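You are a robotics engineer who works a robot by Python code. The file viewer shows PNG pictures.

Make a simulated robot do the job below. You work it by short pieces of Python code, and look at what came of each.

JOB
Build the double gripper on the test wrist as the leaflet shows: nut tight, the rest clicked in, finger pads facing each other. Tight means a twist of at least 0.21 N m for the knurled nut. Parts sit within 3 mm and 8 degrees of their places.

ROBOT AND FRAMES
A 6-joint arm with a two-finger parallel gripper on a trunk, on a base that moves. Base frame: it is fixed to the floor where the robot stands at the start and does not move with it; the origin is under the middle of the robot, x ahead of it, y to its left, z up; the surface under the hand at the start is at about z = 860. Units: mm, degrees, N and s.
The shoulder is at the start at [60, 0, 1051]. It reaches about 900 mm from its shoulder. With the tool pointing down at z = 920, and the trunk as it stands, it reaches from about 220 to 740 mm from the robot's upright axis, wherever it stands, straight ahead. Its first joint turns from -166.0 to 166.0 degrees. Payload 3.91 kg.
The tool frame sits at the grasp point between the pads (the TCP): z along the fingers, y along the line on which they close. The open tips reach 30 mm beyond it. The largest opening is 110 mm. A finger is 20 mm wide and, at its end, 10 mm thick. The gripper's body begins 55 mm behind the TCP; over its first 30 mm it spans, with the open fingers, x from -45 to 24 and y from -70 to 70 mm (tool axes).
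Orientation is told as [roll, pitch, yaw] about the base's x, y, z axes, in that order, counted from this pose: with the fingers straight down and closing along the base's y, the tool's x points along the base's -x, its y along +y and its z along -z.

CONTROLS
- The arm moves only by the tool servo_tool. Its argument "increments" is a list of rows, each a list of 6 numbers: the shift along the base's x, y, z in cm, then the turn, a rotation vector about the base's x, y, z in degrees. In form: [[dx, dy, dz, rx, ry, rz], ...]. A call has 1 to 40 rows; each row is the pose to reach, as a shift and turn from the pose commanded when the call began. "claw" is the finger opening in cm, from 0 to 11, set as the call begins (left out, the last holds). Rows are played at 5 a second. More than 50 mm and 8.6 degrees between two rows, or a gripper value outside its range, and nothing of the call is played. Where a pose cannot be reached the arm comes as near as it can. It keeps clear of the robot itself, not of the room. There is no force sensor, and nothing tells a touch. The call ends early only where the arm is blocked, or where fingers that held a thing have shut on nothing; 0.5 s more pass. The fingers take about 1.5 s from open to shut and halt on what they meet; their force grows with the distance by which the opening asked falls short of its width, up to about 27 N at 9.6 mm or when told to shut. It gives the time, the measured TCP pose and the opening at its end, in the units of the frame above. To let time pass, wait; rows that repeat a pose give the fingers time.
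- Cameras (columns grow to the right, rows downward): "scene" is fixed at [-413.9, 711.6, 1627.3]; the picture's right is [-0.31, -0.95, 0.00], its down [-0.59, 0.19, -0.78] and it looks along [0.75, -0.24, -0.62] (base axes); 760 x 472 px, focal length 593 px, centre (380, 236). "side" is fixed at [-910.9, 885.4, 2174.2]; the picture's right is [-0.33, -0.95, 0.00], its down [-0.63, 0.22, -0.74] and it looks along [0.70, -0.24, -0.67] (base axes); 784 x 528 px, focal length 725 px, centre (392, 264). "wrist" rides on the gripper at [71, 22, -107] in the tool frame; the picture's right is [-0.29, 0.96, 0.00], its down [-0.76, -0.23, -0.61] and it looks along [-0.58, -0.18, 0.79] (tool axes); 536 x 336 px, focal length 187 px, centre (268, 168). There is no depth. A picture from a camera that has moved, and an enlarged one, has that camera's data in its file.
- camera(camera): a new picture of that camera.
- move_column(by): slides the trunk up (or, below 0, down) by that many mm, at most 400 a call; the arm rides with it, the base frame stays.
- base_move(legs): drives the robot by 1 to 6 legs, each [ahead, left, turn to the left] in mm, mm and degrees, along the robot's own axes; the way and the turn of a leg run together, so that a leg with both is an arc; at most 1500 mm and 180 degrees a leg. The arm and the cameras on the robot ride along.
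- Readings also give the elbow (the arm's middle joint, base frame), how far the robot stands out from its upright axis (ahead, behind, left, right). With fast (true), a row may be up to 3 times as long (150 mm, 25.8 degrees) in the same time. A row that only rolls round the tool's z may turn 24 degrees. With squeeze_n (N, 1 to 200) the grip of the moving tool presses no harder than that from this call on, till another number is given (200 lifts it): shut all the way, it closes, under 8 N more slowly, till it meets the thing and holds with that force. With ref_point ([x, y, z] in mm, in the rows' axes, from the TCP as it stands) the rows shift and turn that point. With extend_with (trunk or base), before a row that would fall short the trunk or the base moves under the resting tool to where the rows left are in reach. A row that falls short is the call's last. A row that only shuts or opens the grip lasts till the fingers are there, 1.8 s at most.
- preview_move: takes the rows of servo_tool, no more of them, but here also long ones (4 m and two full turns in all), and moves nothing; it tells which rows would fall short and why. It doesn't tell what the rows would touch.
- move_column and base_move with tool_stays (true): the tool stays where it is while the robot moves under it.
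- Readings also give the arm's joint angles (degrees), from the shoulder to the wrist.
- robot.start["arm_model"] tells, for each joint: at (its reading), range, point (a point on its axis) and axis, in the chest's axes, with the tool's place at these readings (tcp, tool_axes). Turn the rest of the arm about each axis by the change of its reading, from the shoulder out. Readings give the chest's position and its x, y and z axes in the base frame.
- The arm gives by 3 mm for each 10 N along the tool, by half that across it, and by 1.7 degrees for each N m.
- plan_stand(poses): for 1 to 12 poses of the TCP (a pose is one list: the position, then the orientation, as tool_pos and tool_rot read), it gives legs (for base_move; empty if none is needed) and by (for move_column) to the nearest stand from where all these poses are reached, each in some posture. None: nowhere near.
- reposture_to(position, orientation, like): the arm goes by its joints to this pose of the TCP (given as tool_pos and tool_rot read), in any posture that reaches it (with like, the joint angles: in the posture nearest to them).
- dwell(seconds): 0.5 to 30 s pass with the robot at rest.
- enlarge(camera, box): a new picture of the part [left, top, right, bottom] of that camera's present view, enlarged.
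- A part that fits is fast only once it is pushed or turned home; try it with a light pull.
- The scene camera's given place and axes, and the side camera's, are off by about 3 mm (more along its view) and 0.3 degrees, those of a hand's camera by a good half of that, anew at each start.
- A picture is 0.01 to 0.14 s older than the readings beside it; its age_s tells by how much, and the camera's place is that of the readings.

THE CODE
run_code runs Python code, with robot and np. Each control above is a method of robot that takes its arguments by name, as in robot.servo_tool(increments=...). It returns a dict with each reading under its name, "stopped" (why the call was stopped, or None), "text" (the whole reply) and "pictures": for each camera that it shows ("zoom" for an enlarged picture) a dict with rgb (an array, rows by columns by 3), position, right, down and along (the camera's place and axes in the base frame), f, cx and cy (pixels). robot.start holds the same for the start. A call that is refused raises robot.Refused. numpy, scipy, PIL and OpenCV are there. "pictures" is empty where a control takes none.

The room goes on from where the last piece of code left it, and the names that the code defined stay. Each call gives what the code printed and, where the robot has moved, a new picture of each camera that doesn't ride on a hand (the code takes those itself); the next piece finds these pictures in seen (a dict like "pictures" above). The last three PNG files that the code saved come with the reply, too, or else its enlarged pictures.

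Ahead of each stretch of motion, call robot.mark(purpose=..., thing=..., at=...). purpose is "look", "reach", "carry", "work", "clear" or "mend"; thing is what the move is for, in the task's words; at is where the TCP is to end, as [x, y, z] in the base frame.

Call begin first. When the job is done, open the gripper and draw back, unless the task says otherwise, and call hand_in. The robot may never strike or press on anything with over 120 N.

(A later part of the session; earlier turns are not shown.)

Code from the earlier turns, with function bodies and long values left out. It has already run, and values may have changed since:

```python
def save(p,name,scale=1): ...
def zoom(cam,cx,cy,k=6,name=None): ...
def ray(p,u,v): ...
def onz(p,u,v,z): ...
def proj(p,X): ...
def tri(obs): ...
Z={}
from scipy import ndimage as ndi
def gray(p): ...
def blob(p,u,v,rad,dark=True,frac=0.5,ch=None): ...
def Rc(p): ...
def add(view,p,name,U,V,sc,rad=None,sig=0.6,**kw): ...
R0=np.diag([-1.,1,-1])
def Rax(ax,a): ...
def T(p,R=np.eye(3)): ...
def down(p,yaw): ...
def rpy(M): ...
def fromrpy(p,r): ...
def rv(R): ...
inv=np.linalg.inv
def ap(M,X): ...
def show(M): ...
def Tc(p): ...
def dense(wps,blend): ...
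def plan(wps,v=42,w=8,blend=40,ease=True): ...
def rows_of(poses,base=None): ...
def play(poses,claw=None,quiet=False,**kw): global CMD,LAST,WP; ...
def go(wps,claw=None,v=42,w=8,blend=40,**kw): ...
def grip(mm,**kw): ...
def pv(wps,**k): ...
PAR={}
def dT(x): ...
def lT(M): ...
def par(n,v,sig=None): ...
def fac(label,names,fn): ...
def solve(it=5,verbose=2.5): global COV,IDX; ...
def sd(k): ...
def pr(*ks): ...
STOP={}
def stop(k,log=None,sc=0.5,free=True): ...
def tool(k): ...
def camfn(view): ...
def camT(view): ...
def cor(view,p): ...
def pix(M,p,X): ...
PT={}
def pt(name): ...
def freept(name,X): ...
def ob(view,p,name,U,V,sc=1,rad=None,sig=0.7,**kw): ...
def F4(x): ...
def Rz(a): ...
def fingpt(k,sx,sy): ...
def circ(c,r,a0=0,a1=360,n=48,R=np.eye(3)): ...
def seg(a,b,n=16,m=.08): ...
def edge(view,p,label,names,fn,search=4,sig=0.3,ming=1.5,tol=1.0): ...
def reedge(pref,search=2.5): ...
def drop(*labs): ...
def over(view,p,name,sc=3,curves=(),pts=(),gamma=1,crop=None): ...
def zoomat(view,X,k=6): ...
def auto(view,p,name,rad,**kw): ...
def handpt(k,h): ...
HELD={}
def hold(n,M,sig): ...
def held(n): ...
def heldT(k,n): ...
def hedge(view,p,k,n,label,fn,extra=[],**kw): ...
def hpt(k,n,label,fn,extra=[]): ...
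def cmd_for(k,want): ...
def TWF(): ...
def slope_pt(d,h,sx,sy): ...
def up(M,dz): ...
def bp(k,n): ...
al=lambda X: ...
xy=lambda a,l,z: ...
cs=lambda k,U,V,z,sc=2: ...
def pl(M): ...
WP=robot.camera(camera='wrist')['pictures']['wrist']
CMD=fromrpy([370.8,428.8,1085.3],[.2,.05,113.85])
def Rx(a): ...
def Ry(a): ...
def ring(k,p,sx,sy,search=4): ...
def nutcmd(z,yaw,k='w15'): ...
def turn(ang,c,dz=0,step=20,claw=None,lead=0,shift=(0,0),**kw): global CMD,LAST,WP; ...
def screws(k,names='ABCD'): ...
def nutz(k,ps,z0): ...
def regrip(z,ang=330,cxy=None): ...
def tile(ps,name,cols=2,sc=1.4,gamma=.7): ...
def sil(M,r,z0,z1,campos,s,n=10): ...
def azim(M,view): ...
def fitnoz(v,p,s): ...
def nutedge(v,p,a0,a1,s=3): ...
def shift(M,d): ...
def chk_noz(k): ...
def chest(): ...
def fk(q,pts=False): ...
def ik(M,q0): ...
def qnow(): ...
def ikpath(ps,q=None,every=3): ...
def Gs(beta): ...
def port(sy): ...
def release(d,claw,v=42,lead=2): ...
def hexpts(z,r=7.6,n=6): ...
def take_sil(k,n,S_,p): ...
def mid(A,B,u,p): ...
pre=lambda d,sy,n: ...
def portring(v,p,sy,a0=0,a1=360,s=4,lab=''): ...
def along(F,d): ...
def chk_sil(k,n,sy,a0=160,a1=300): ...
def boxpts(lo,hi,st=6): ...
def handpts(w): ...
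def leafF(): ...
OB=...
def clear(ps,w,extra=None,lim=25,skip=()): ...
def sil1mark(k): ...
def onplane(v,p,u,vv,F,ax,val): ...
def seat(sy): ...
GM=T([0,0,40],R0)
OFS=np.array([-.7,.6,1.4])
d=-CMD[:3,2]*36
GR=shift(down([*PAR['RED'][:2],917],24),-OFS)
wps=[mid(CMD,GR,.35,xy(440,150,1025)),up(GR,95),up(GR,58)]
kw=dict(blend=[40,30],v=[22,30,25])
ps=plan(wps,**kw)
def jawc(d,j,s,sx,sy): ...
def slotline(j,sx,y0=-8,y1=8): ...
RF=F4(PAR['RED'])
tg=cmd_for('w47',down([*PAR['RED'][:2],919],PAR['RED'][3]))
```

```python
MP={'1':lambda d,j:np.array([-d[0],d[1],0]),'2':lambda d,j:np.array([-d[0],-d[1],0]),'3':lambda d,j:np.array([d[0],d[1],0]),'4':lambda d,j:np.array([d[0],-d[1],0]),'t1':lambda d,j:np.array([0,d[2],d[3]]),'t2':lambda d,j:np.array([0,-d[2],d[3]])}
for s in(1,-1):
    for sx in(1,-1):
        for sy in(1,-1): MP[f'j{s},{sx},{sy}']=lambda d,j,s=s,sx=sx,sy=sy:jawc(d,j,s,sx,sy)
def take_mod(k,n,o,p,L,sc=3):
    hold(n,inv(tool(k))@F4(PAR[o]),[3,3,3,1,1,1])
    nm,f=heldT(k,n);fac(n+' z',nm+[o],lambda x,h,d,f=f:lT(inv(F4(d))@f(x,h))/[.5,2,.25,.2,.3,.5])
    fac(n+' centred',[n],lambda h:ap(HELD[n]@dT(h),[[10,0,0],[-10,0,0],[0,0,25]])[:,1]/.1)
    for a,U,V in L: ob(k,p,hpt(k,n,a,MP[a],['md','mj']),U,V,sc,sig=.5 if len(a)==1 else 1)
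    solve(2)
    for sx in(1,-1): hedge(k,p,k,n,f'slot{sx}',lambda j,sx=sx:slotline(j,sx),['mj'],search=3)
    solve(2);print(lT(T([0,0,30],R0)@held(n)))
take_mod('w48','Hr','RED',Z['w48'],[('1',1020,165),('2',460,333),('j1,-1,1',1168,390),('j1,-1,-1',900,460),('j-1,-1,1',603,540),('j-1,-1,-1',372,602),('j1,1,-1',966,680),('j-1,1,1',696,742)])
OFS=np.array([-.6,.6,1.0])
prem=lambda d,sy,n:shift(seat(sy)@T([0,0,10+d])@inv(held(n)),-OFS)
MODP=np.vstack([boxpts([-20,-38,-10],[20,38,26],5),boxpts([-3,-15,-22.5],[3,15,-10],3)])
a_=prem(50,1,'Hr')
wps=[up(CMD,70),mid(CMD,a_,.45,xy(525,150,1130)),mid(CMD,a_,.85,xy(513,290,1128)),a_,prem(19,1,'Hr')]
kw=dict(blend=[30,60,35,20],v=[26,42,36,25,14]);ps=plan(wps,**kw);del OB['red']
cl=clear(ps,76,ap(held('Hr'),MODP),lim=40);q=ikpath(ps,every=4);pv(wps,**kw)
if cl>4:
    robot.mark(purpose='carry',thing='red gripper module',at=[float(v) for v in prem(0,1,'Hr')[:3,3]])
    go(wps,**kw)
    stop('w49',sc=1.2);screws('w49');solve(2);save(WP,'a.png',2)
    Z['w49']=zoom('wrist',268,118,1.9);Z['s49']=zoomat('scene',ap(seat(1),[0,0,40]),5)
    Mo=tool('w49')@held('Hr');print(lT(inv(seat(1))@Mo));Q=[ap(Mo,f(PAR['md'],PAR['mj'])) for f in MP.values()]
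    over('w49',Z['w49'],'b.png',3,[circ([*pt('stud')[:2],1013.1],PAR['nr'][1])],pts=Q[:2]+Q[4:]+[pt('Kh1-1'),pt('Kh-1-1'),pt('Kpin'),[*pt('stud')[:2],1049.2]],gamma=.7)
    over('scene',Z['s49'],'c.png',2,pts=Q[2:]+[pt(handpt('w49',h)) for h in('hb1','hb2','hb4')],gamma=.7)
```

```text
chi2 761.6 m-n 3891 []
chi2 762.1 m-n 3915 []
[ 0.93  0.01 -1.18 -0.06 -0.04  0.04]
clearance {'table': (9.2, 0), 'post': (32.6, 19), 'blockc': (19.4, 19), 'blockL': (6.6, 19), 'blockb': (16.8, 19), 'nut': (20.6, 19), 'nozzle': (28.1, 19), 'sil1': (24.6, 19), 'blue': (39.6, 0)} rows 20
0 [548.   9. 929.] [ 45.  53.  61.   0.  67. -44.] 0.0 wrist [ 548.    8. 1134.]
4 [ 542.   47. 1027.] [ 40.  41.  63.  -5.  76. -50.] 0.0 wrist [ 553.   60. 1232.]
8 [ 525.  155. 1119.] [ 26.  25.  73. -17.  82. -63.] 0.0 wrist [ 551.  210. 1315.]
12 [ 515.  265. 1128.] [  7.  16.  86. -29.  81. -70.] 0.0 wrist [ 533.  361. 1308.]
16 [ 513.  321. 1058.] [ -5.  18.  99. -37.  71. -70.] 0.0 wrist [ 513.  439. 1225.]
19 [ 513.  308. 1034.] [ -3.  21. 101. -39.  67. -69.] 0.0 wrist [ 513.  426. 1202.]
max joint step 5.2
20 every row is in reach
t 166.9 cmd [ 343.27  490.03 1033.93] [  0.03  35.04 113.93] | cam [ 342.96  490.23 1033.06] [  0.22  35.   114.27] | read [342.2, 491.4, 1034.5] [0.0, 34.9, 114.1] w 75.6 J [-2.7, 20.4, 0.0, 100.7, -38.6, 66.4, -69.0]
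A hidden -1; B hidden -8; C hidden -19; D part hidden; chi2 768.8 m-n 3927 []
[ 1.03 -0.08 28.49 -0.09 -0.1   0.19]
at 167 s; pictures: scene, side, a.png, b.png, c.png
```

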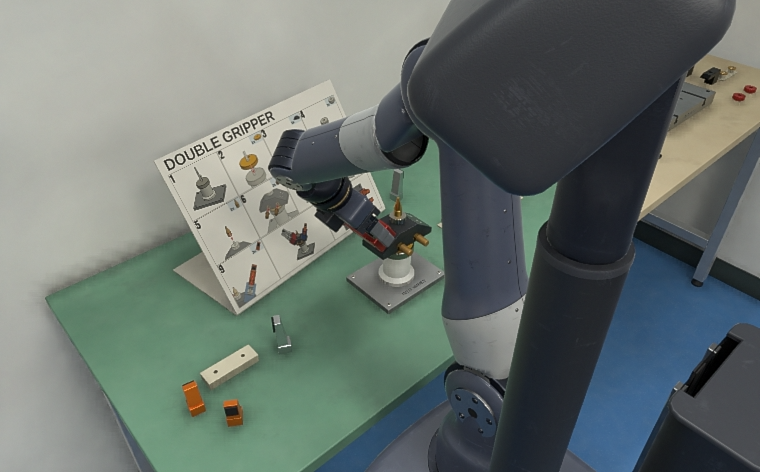

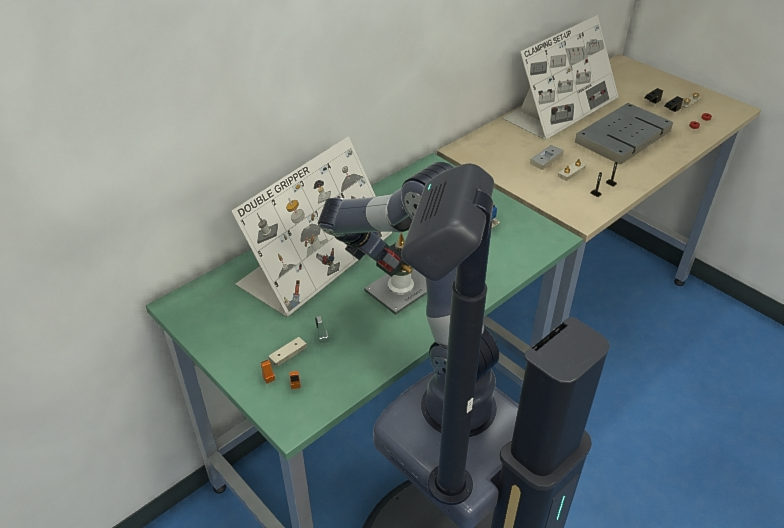

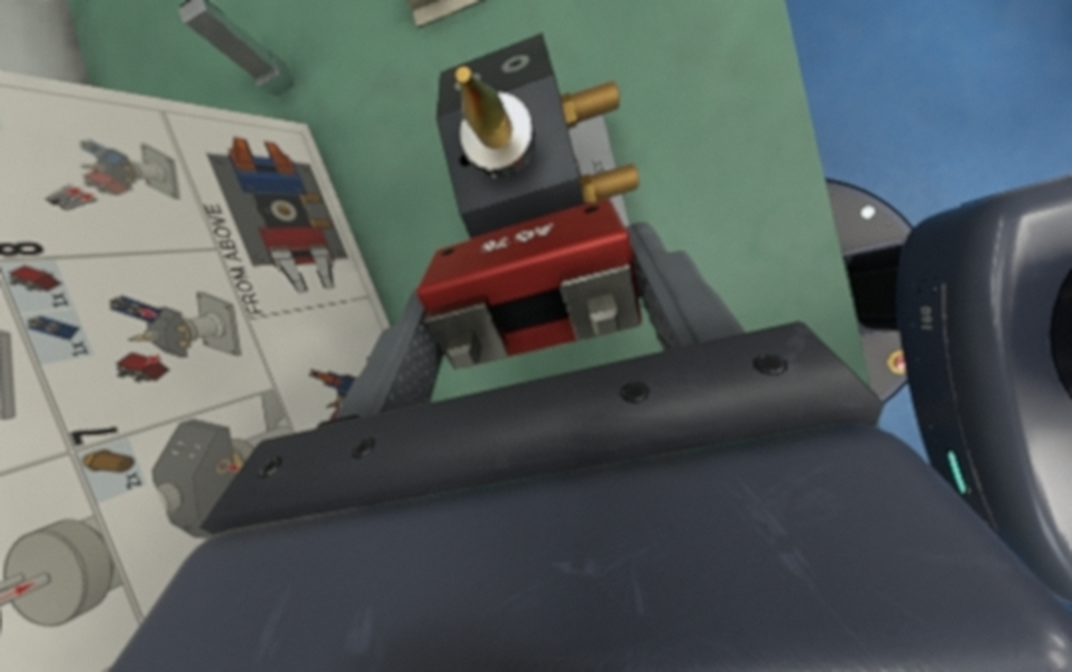

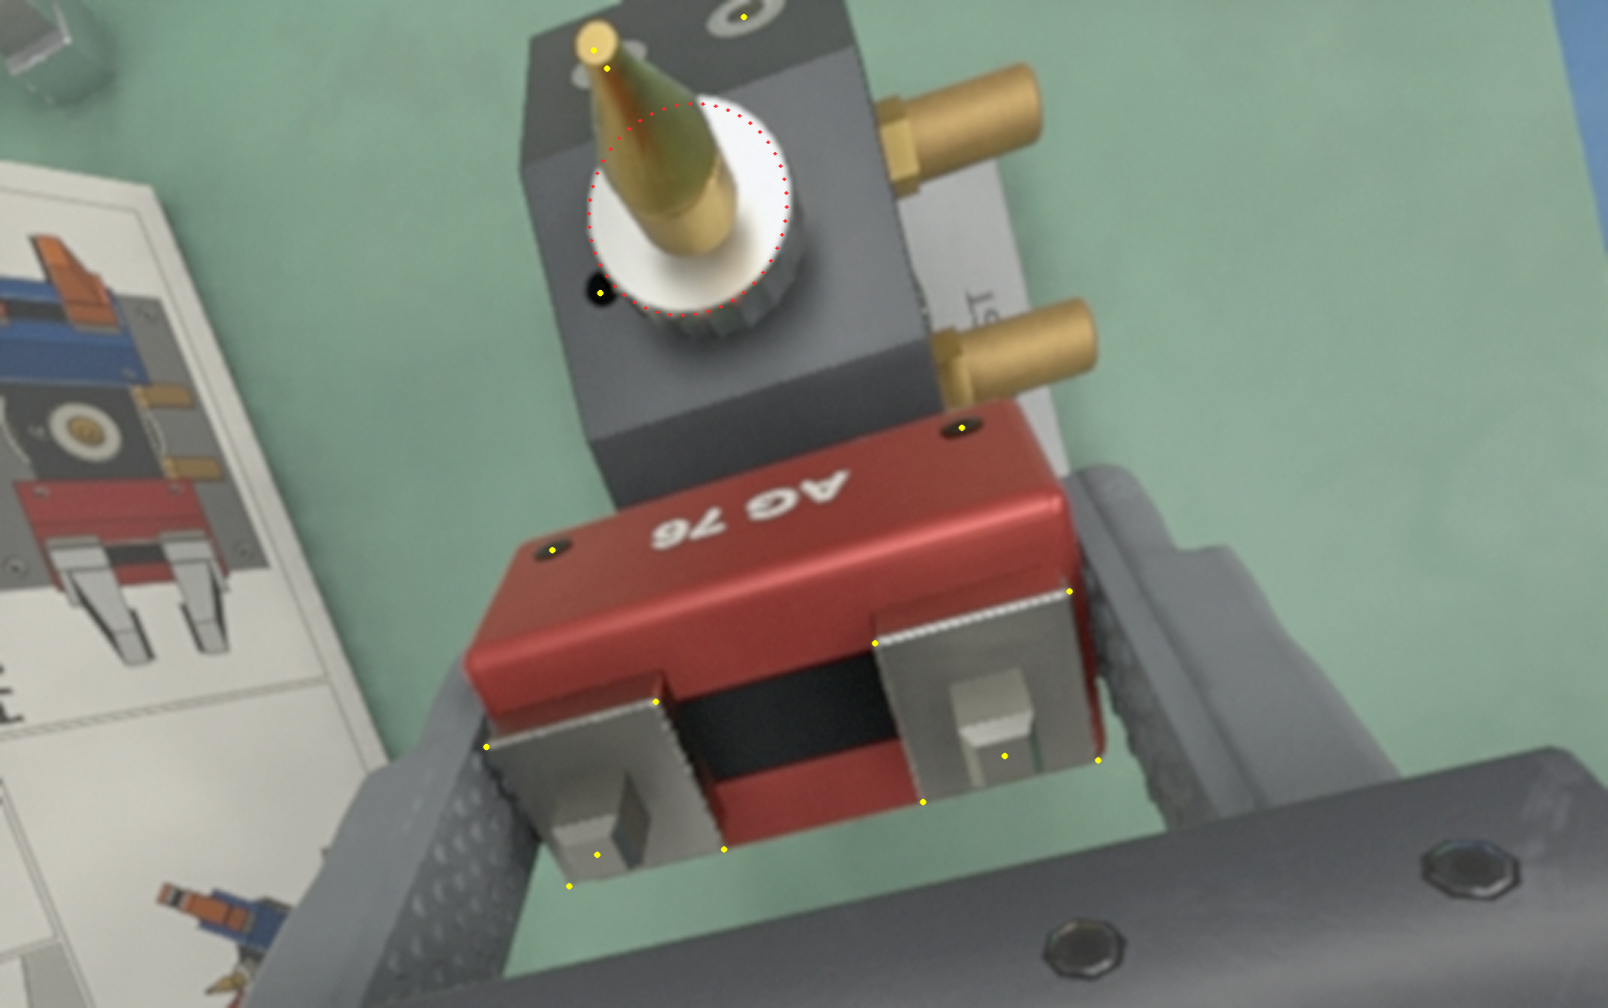

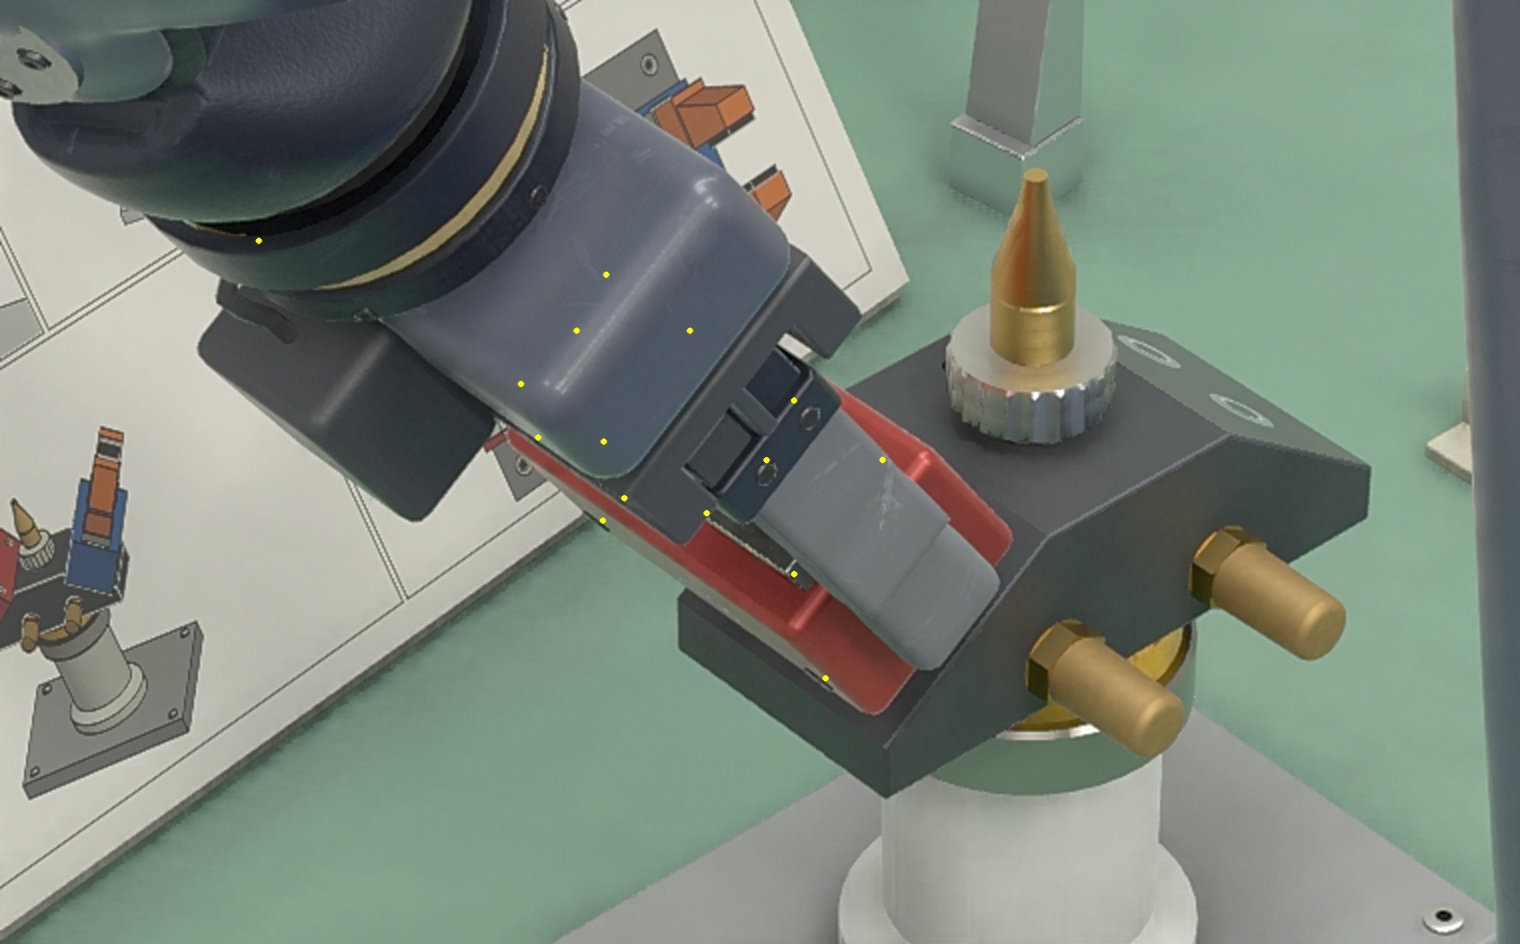

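```python
par('ZT',[*pt('stud')[:2],1049.2],[.3,.3,1])
def tipedge(v,p,s): edge(v,p,'ztip',['ZT','zd'],lambda x,d:circ(x,d[2],n=20),search=s)
for s in(3,2): tipedge('scene',Z['s47'],s);tipedge('w32',Z['w32z'],s+2);solve(1,9)
def locate(k,rings=(),sc=None,nut=True,tip=True,half=125):
    if sc is not None: stop(k,sc=sc);solve(2,9)
    p=Z[k+'L']=zoomat(k,[*pt('stud')[:2],1024],3.6)
    if tip:
        u=pix(camT(k),p,PAR['ZT']);g=ndi.gaussian_filter(np.asarray(p['rgb']).astype(float)@[1,.3,-.8],3);x0,y0=max(int(u[0])-14,0),max(int(u[1])-14,0)
    for s in(8,3,2):
        a=azim(T(pt('stud')),k)
        if nut: nutedge(k,p,a-half,a+half,s)
        if tip and (s<8 or not nut): tipedge(k,p,s+1)
        if s<8:
            for r_ in rings: ring(k,p,*r_,s)
        solve(2,9 if s>2 else 2.5)
    over(k,p,'a.png',2,gamma=.7)
locate('w49',[(-1,-1)])
Mo=tool('w49')@held('Hr');print(lT(inv(seat(1))@Mo),[pix(camT('scene'),Z['s49'],ap(Mo,MP[a](PAR['md'],PAR['mj'])))*2 for a in'34'])
print('off',tool('w49')[:3,3]-CMD[:3,3],seat(1)[:3,:3].T@(tool('w49')[:3,3]-CMD[:3,3]),seat(1)[:3,:3].T@OFS)
Z['w49_g']=zoom('wrist',118,25,6)
for k in STOP:
    if int(k[1:])>=12: print(k,(tool(k)[:3,3]-STOP[k]['T'][:3,3]).round(1),end=' ')
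```

```text
chi2 784.6 m-n 3966 []
chi2 773.8 m-n 3966 []
chi2 802.6 m-n 3996 []
chi2 784.3 m-n 4040 []
chi2 784.4 m-n 4040 []
[ 1.5  -0.56 28.48 -0.08 -0.1   0.2 ] [array([822.01, 679.25]), array([599.46, 521.58])]
off [-0.48  1.59 -0.25] [ 1.49 -0.2   0.74] [0.08 0.3  1.27]
w12 [-0.3  0.3  0.7] w13 [-0.7  1.1  0.3] w14 [-0.7  1.2 -0. ] w15 [-1.7  1.1  1. ] w16 [0.1 0.6 2.8] w17 [0.3 0.5 2.3] w18 [-0.1  0.5  2.4] w20 [-1.3  0.4  2.1] w21 [-1.2  0.4  2.2] w22 [-0.4  1.5  0.6] w23 [0.4 0.6 0.7] w24 [-0.5  1.1  1.2] w25 [-0.1  0.2  2.1] w26 [-0.3  0.4  1.6] w27 [-1.   0.4  1.4] w28 [0.2 0.9 2.3] w29 [0.2 0.8 2.5] w30 [0.1 0.9 7.6] w31 [0.1 0.9 0.4] w32 [-1.   0.5  0.9] w33 [-0.5  0.9 -1.7] w34 [-1.   1.6  1.2] w35 [-0.7  1.2  1.7] w36 [-0.8  0.7  1.7] w37 [-1.4  0.6  1.3] w38 [-5.3 -1.3  2.8] w39 [0.9 1.4 0.8] w40 [-0.   0.6  1.8] w41 [-0.6  1.3  2. ] w42 [-1.2  2.1  0.3] w43 [-0.8  0.9  1.4] w44 [-1.9  0.7  1.1] w45 [-5.7 -1.1  2.5] w46 [0.7 1.7 0.8] w47 [-0.2  0.5  0.4] w48 [-1.2  1.2  1.3] w49 [-0.5  1.6 -0.3]
at 167 s; pictures: a.png
```

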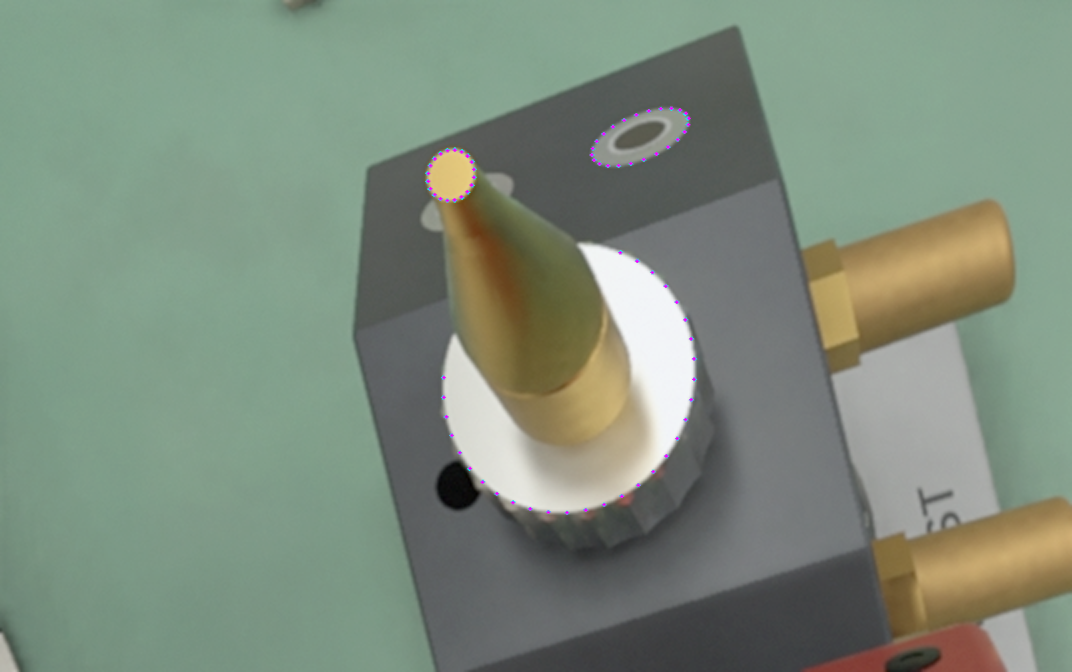

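```python
go([along(seat(1),[-1.05,.4,-3]),along(seat(1),[-1.05,.4,-11.5])],v=3,blend=1)
def chk_mod(k,n,sy,rings):
    locate(k,rings,sc=4);F=seat(sy);Mo=tool(k)@held(n);e=lT(inv(F)@Mo);e[2]-=10;o=F[:3,:3].T@(tool(k)[:3,3]-CMD[:3,3]);print('in seat',e,'off',o)
    Z[k]=zoom('wrist',268,148,2.6);Q=[ap(Mo,f(PAR['md'],PAR['mj'])) for f in MP.values()]
    over(k,Z[k],'b.png',2,pts=Q[:2]+Q[4:],gamma=.7);return e,o
e,o=chk_mod('w50','Hr',1,[(-1,-1)])
```

```text
t 168.4 cmd [ 345.94  483.05 1025.11] [  0.03  35.04 113.93] | cam [ 344.69  483.9  1025.3 ] [  0.05  34.84 114.2 ] | read [344.9, 485.5, 1026.7] [0.0, 34.9, 114.1] w 75.6 J [-1.5, 21.1, 0.0, 101.6, -39.2, 64.5, -68.9]
chi2 790.0 m-n 4052 []
chi2 806.6 m-n 4081 []
chi2 800.0 m-n 4126 []
chi2 800.1 m-n 4126 []
in seat [-0.16  0.21  7.62 -0.16 -0.16  0.16] off [0.89 0.21 1.4 ]
at 168 s; pictures: scene, side, a.png, b.png
```

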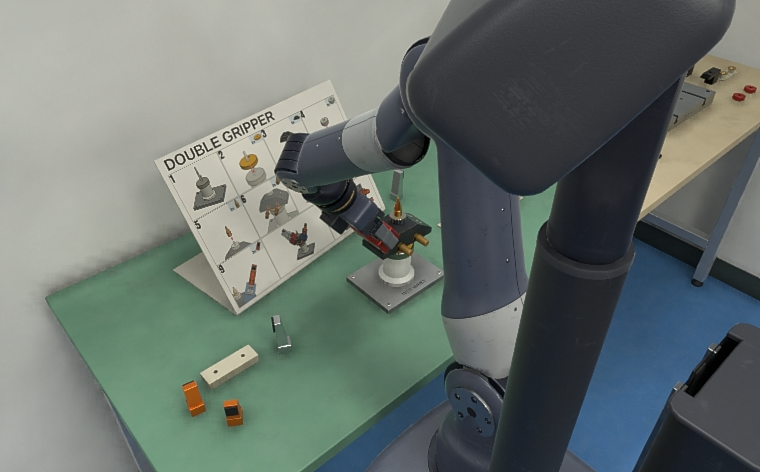

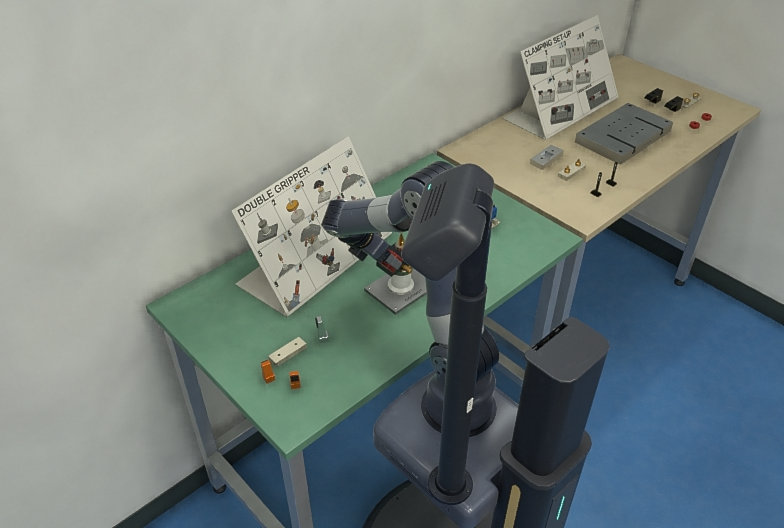

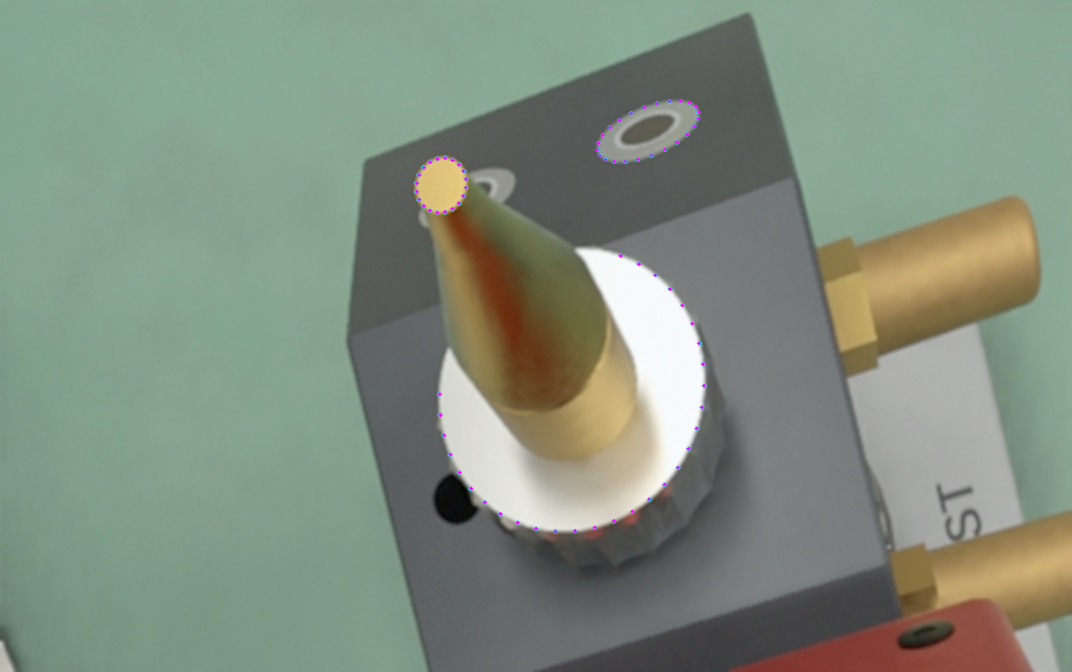

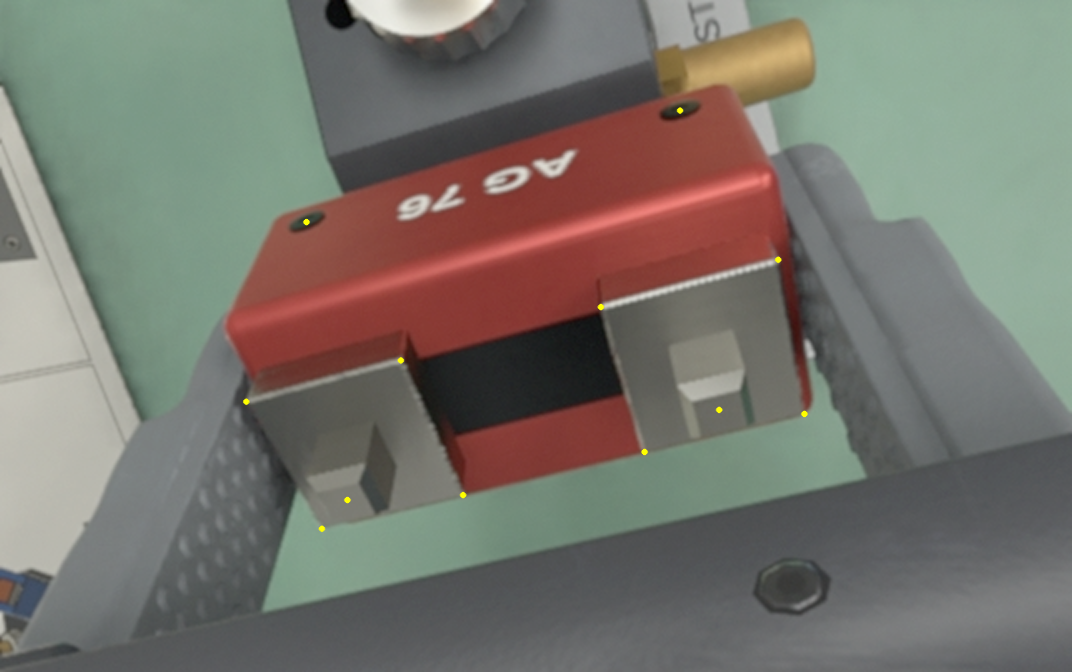

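```python
robot.mark(purpose='work',thing='red gripper module',at=[float(v) for v in prem(0,1,'Hr')[:3,3]])
go([along(seat(1),[0.1,-.1,-7.6-6.3])],v=3.5)
e,o=chk_mod('w51','Hr',1,[(-1,-1)])
if e[2]<.4:
    go([along(seat(1),[0,0,o[2]+1.9])],v=4)
    e,o=chk_mod('w52','Hr',1,[(-1,-1)])
```

```text
t 169.8 cmd [ 349.24  475.88 1013.67] [  0.03  35.04 113.93] | cam [ 347.51  480.79 1019.88] [  0.14  34.91 114.22] | read [346.8, 481.3, 1020.7] [0.0, 34.9, 114.1] w 75.6 J [-0.7, 21.9, 0.0, 101.9, -39.8, 63.3, -68.6]
chi2 804.8 m-n 4138 []
chi2 812.1 m-n 4168 []
chi2 815.1 m-n 4212 []
chi2 815.3 m-n 4212 []
in seat [ 0.12 -0.02  0.18 -0.1  -0.14  0.17] off [1.08 0.04 7.89]
t 171.1 cmd [ 346.95  481.02 1021.69] [  0.03  35.04 113.93] | cam [ 347.54  480.83 1019.87] [  0.16  34.88 114.22] | read [346.8, 481.3, 1020.7] [0.0, 34.9, 114.1] w 75.6 J [-0.9, 21.7, 0.0, 102.0, -39.7, 63.4, -68.5]
chi2 817.5 m-n 4224 []
chi2 825.9 m-n 4254 []
chi2 826.7 m-n 4298 []
chi2 826.8 m-n 4298 []
in seat [ 0.1  -0.01  0.28 -0.08 -0.17  0.17] off [ 1.05  0.03 -1.78]
at 171 s; pictures: scene, side, a.png, b.png
```

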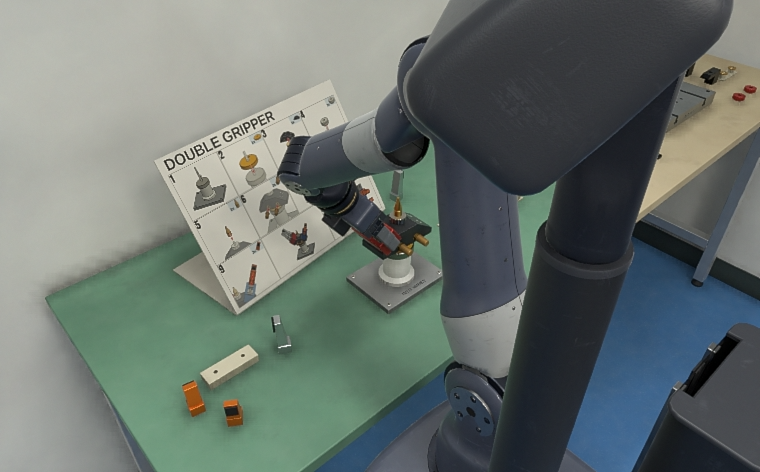

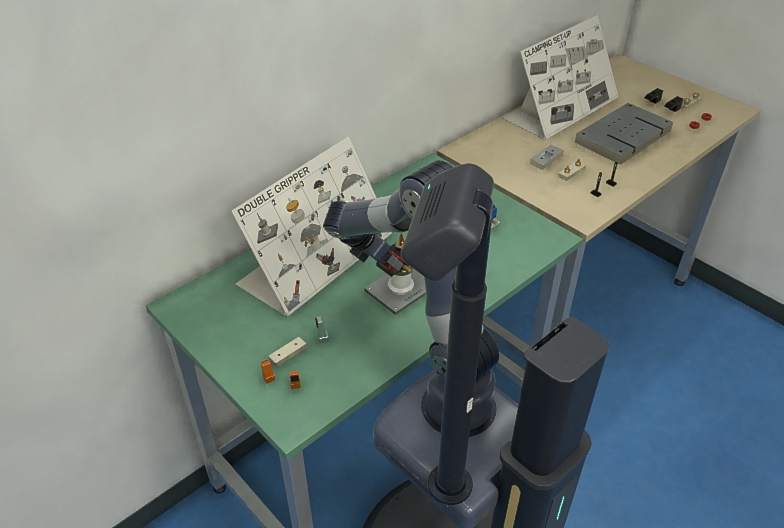

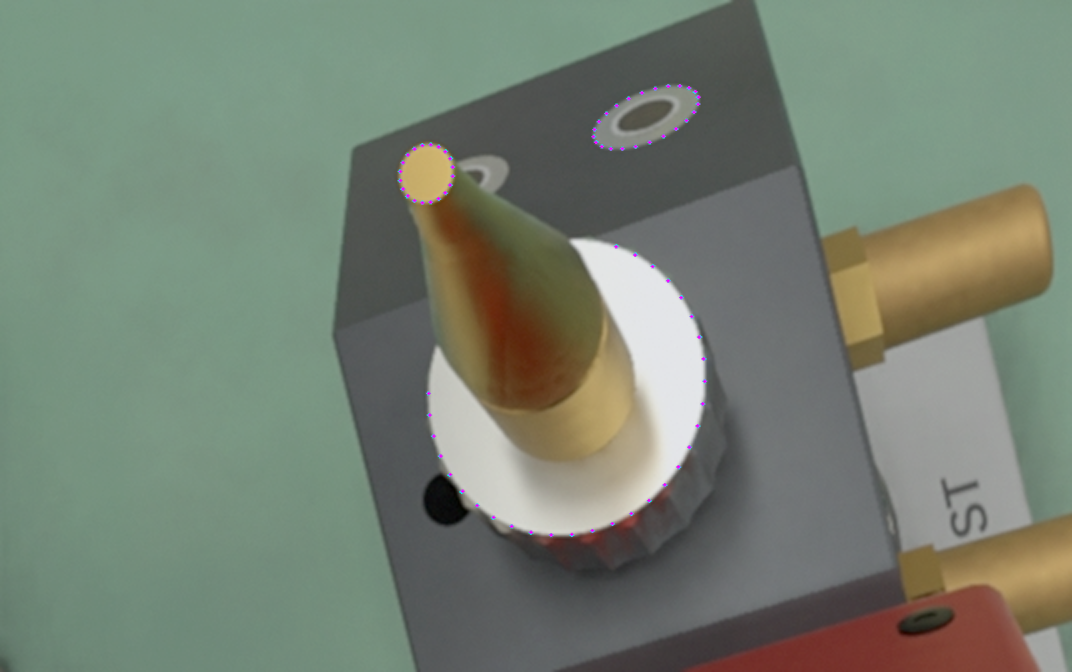

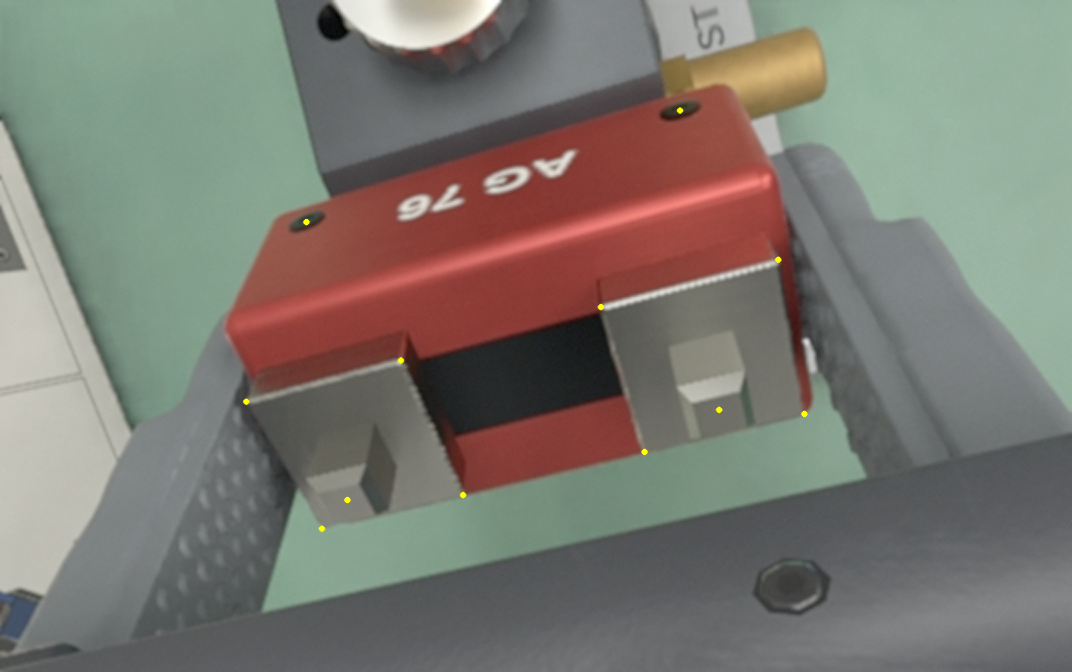

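```python
OB['redm']=(seat(1),[-20,-38,0],[20,38,36]);OB['redj']=(seat(1),[-12,-35,36],[12,35,43.6]);OB['redt1']=(seat(1),[-4.5,19.5,43],[4.5,28.5,54]);OB['redt2']=(seat(1),[-4.5,-28.5,43],[4.5,-19.5,54])
OFS=np.array([-.6,.85,1.1])
d=-CMD[:3,2]*58
robot.mark(purpose='clear',thing='red gripper module',at=[float(v) for v in CMD[:3,3]+d])
release(d,96,v=32)
GB=shift(down([*PAR['BLUE'][:2],919],24),-OFS)
wps=[mid(CMD,GB,.2,xy(513,290,1112)),mid(CMD,GB,.55,xy(520,150,1110)),up(GB,92),up(GB,56)];kw=dict(blend=[25,60,28],v=[36,42,42,25]);ps=plan(wps,**kw)
cl=clear(ps,96);q=ikpath(ps,every=4);pv(wps,**kw)
stop('w53',sc=.8);solve(2);locate('w53',[(-1,-1)]);Z['w53']=zoomat('w53',ap(seat(1),[0,0,36]),3.2);Z['s53']=zoomat('scene',ap(seat(1),[0,0,30]),6)
Q=[ap(seat(1)@T([0,0,10.2]),f(PAR['md'],PAR['mj'])) for f in MP.values()];over('w53',Z['w53'],'c.png',3,pts=Q[:2]+Q[4:],gamma=.8)
if cl>8:
    robot.mark(purpose='reach',thing='blue gripper module',at=[550,113,919])
    go(wps,**kw)
    stop('w54',sc=.8);screws('w54','CD');solve(2);BF=F4(PAR['BLUE'])
    Z['w54']=zoomat('w54',ap(BF,[-5,0,20]),3.2);Z['s54']=zoomat('scene',ap(seat(1),[0,0,30]),6)
    over('w54',Z['w54'],'b.png',3,pts=[pt(n) for n in PT if n[:2] in('b1','b2','bt','bj')],gamma=.8)
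    over('scene',Z['s54'],'d.png',2,pts=Q[2:],gamma=.8)
```

```text
t 173.1 cmd [ 333.47  511.47 1069.18] [  0.03  35.04 113.93] | cam [ 332.62  512.76 1069.8 ] [  0.09  34.94 114.22] | read [332.4, 514.6, 1070.4] [0.0, 34.9, 114.1] w 95.7 J [-6.4, 17.4, 0.0, 97.5, -36.4, 73.3, -70.3]
clearance {'blue': (15.7, 16)} rows 17
0 [ 513.  325. 1076.] [ -5.  17.  96. -35.  74. -70.] 0.0 wrist [ 516.  440. 1246.]
4 [ 516.  233. 1111.] [ 14.  19.  85. -25.  79. -66.] 0.0 wrist [ 540.  314. 1298.]
8 [ 526.   93. 1089.] [ 34.  32.  69. -14.  79. -62.] 0.0 wrist [ 550.  135. 1288.]
12 [ 542.  -59. 1033.] [ 48.  55.  39.  -4.  86. -57.] 0.0 wrist [ 551.  -49. 1237.]
16 [ 548. -122.  974.] [ 53.  70.  19.   0.  91. -53.] 0.0 wrist [ 548. -122. 1179.]
max joint step 12.8
17 every row is in reach
chi2 835.2 m-n 4310 []
chi2 840.3 m-n 4340 []
chi2 844.2 m-n 4384 []
chi2 844.3 m-n 4384 []
t 177.0 cmd [550.37 111.72 973.9 ] [ 0.  0. 24.] | cam [551.4  111.53 972.86] [ 0.36  0.01 24.37] | read [552.2, 110.2, 971.5] [0.3, 0.1, 24.3] w 95.7 J [52.7, 70.1, 0.0, 18.9, 0.2, 91.3, -52.9]
chi2 875.9 m-n 4396 [('w54 cmd', array([ 2.1, -1.7, -2.6,  1.4,  0.5,  1.3]))]
at 177 s; pictures: scene, side, c.png, b.png, d.png
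```

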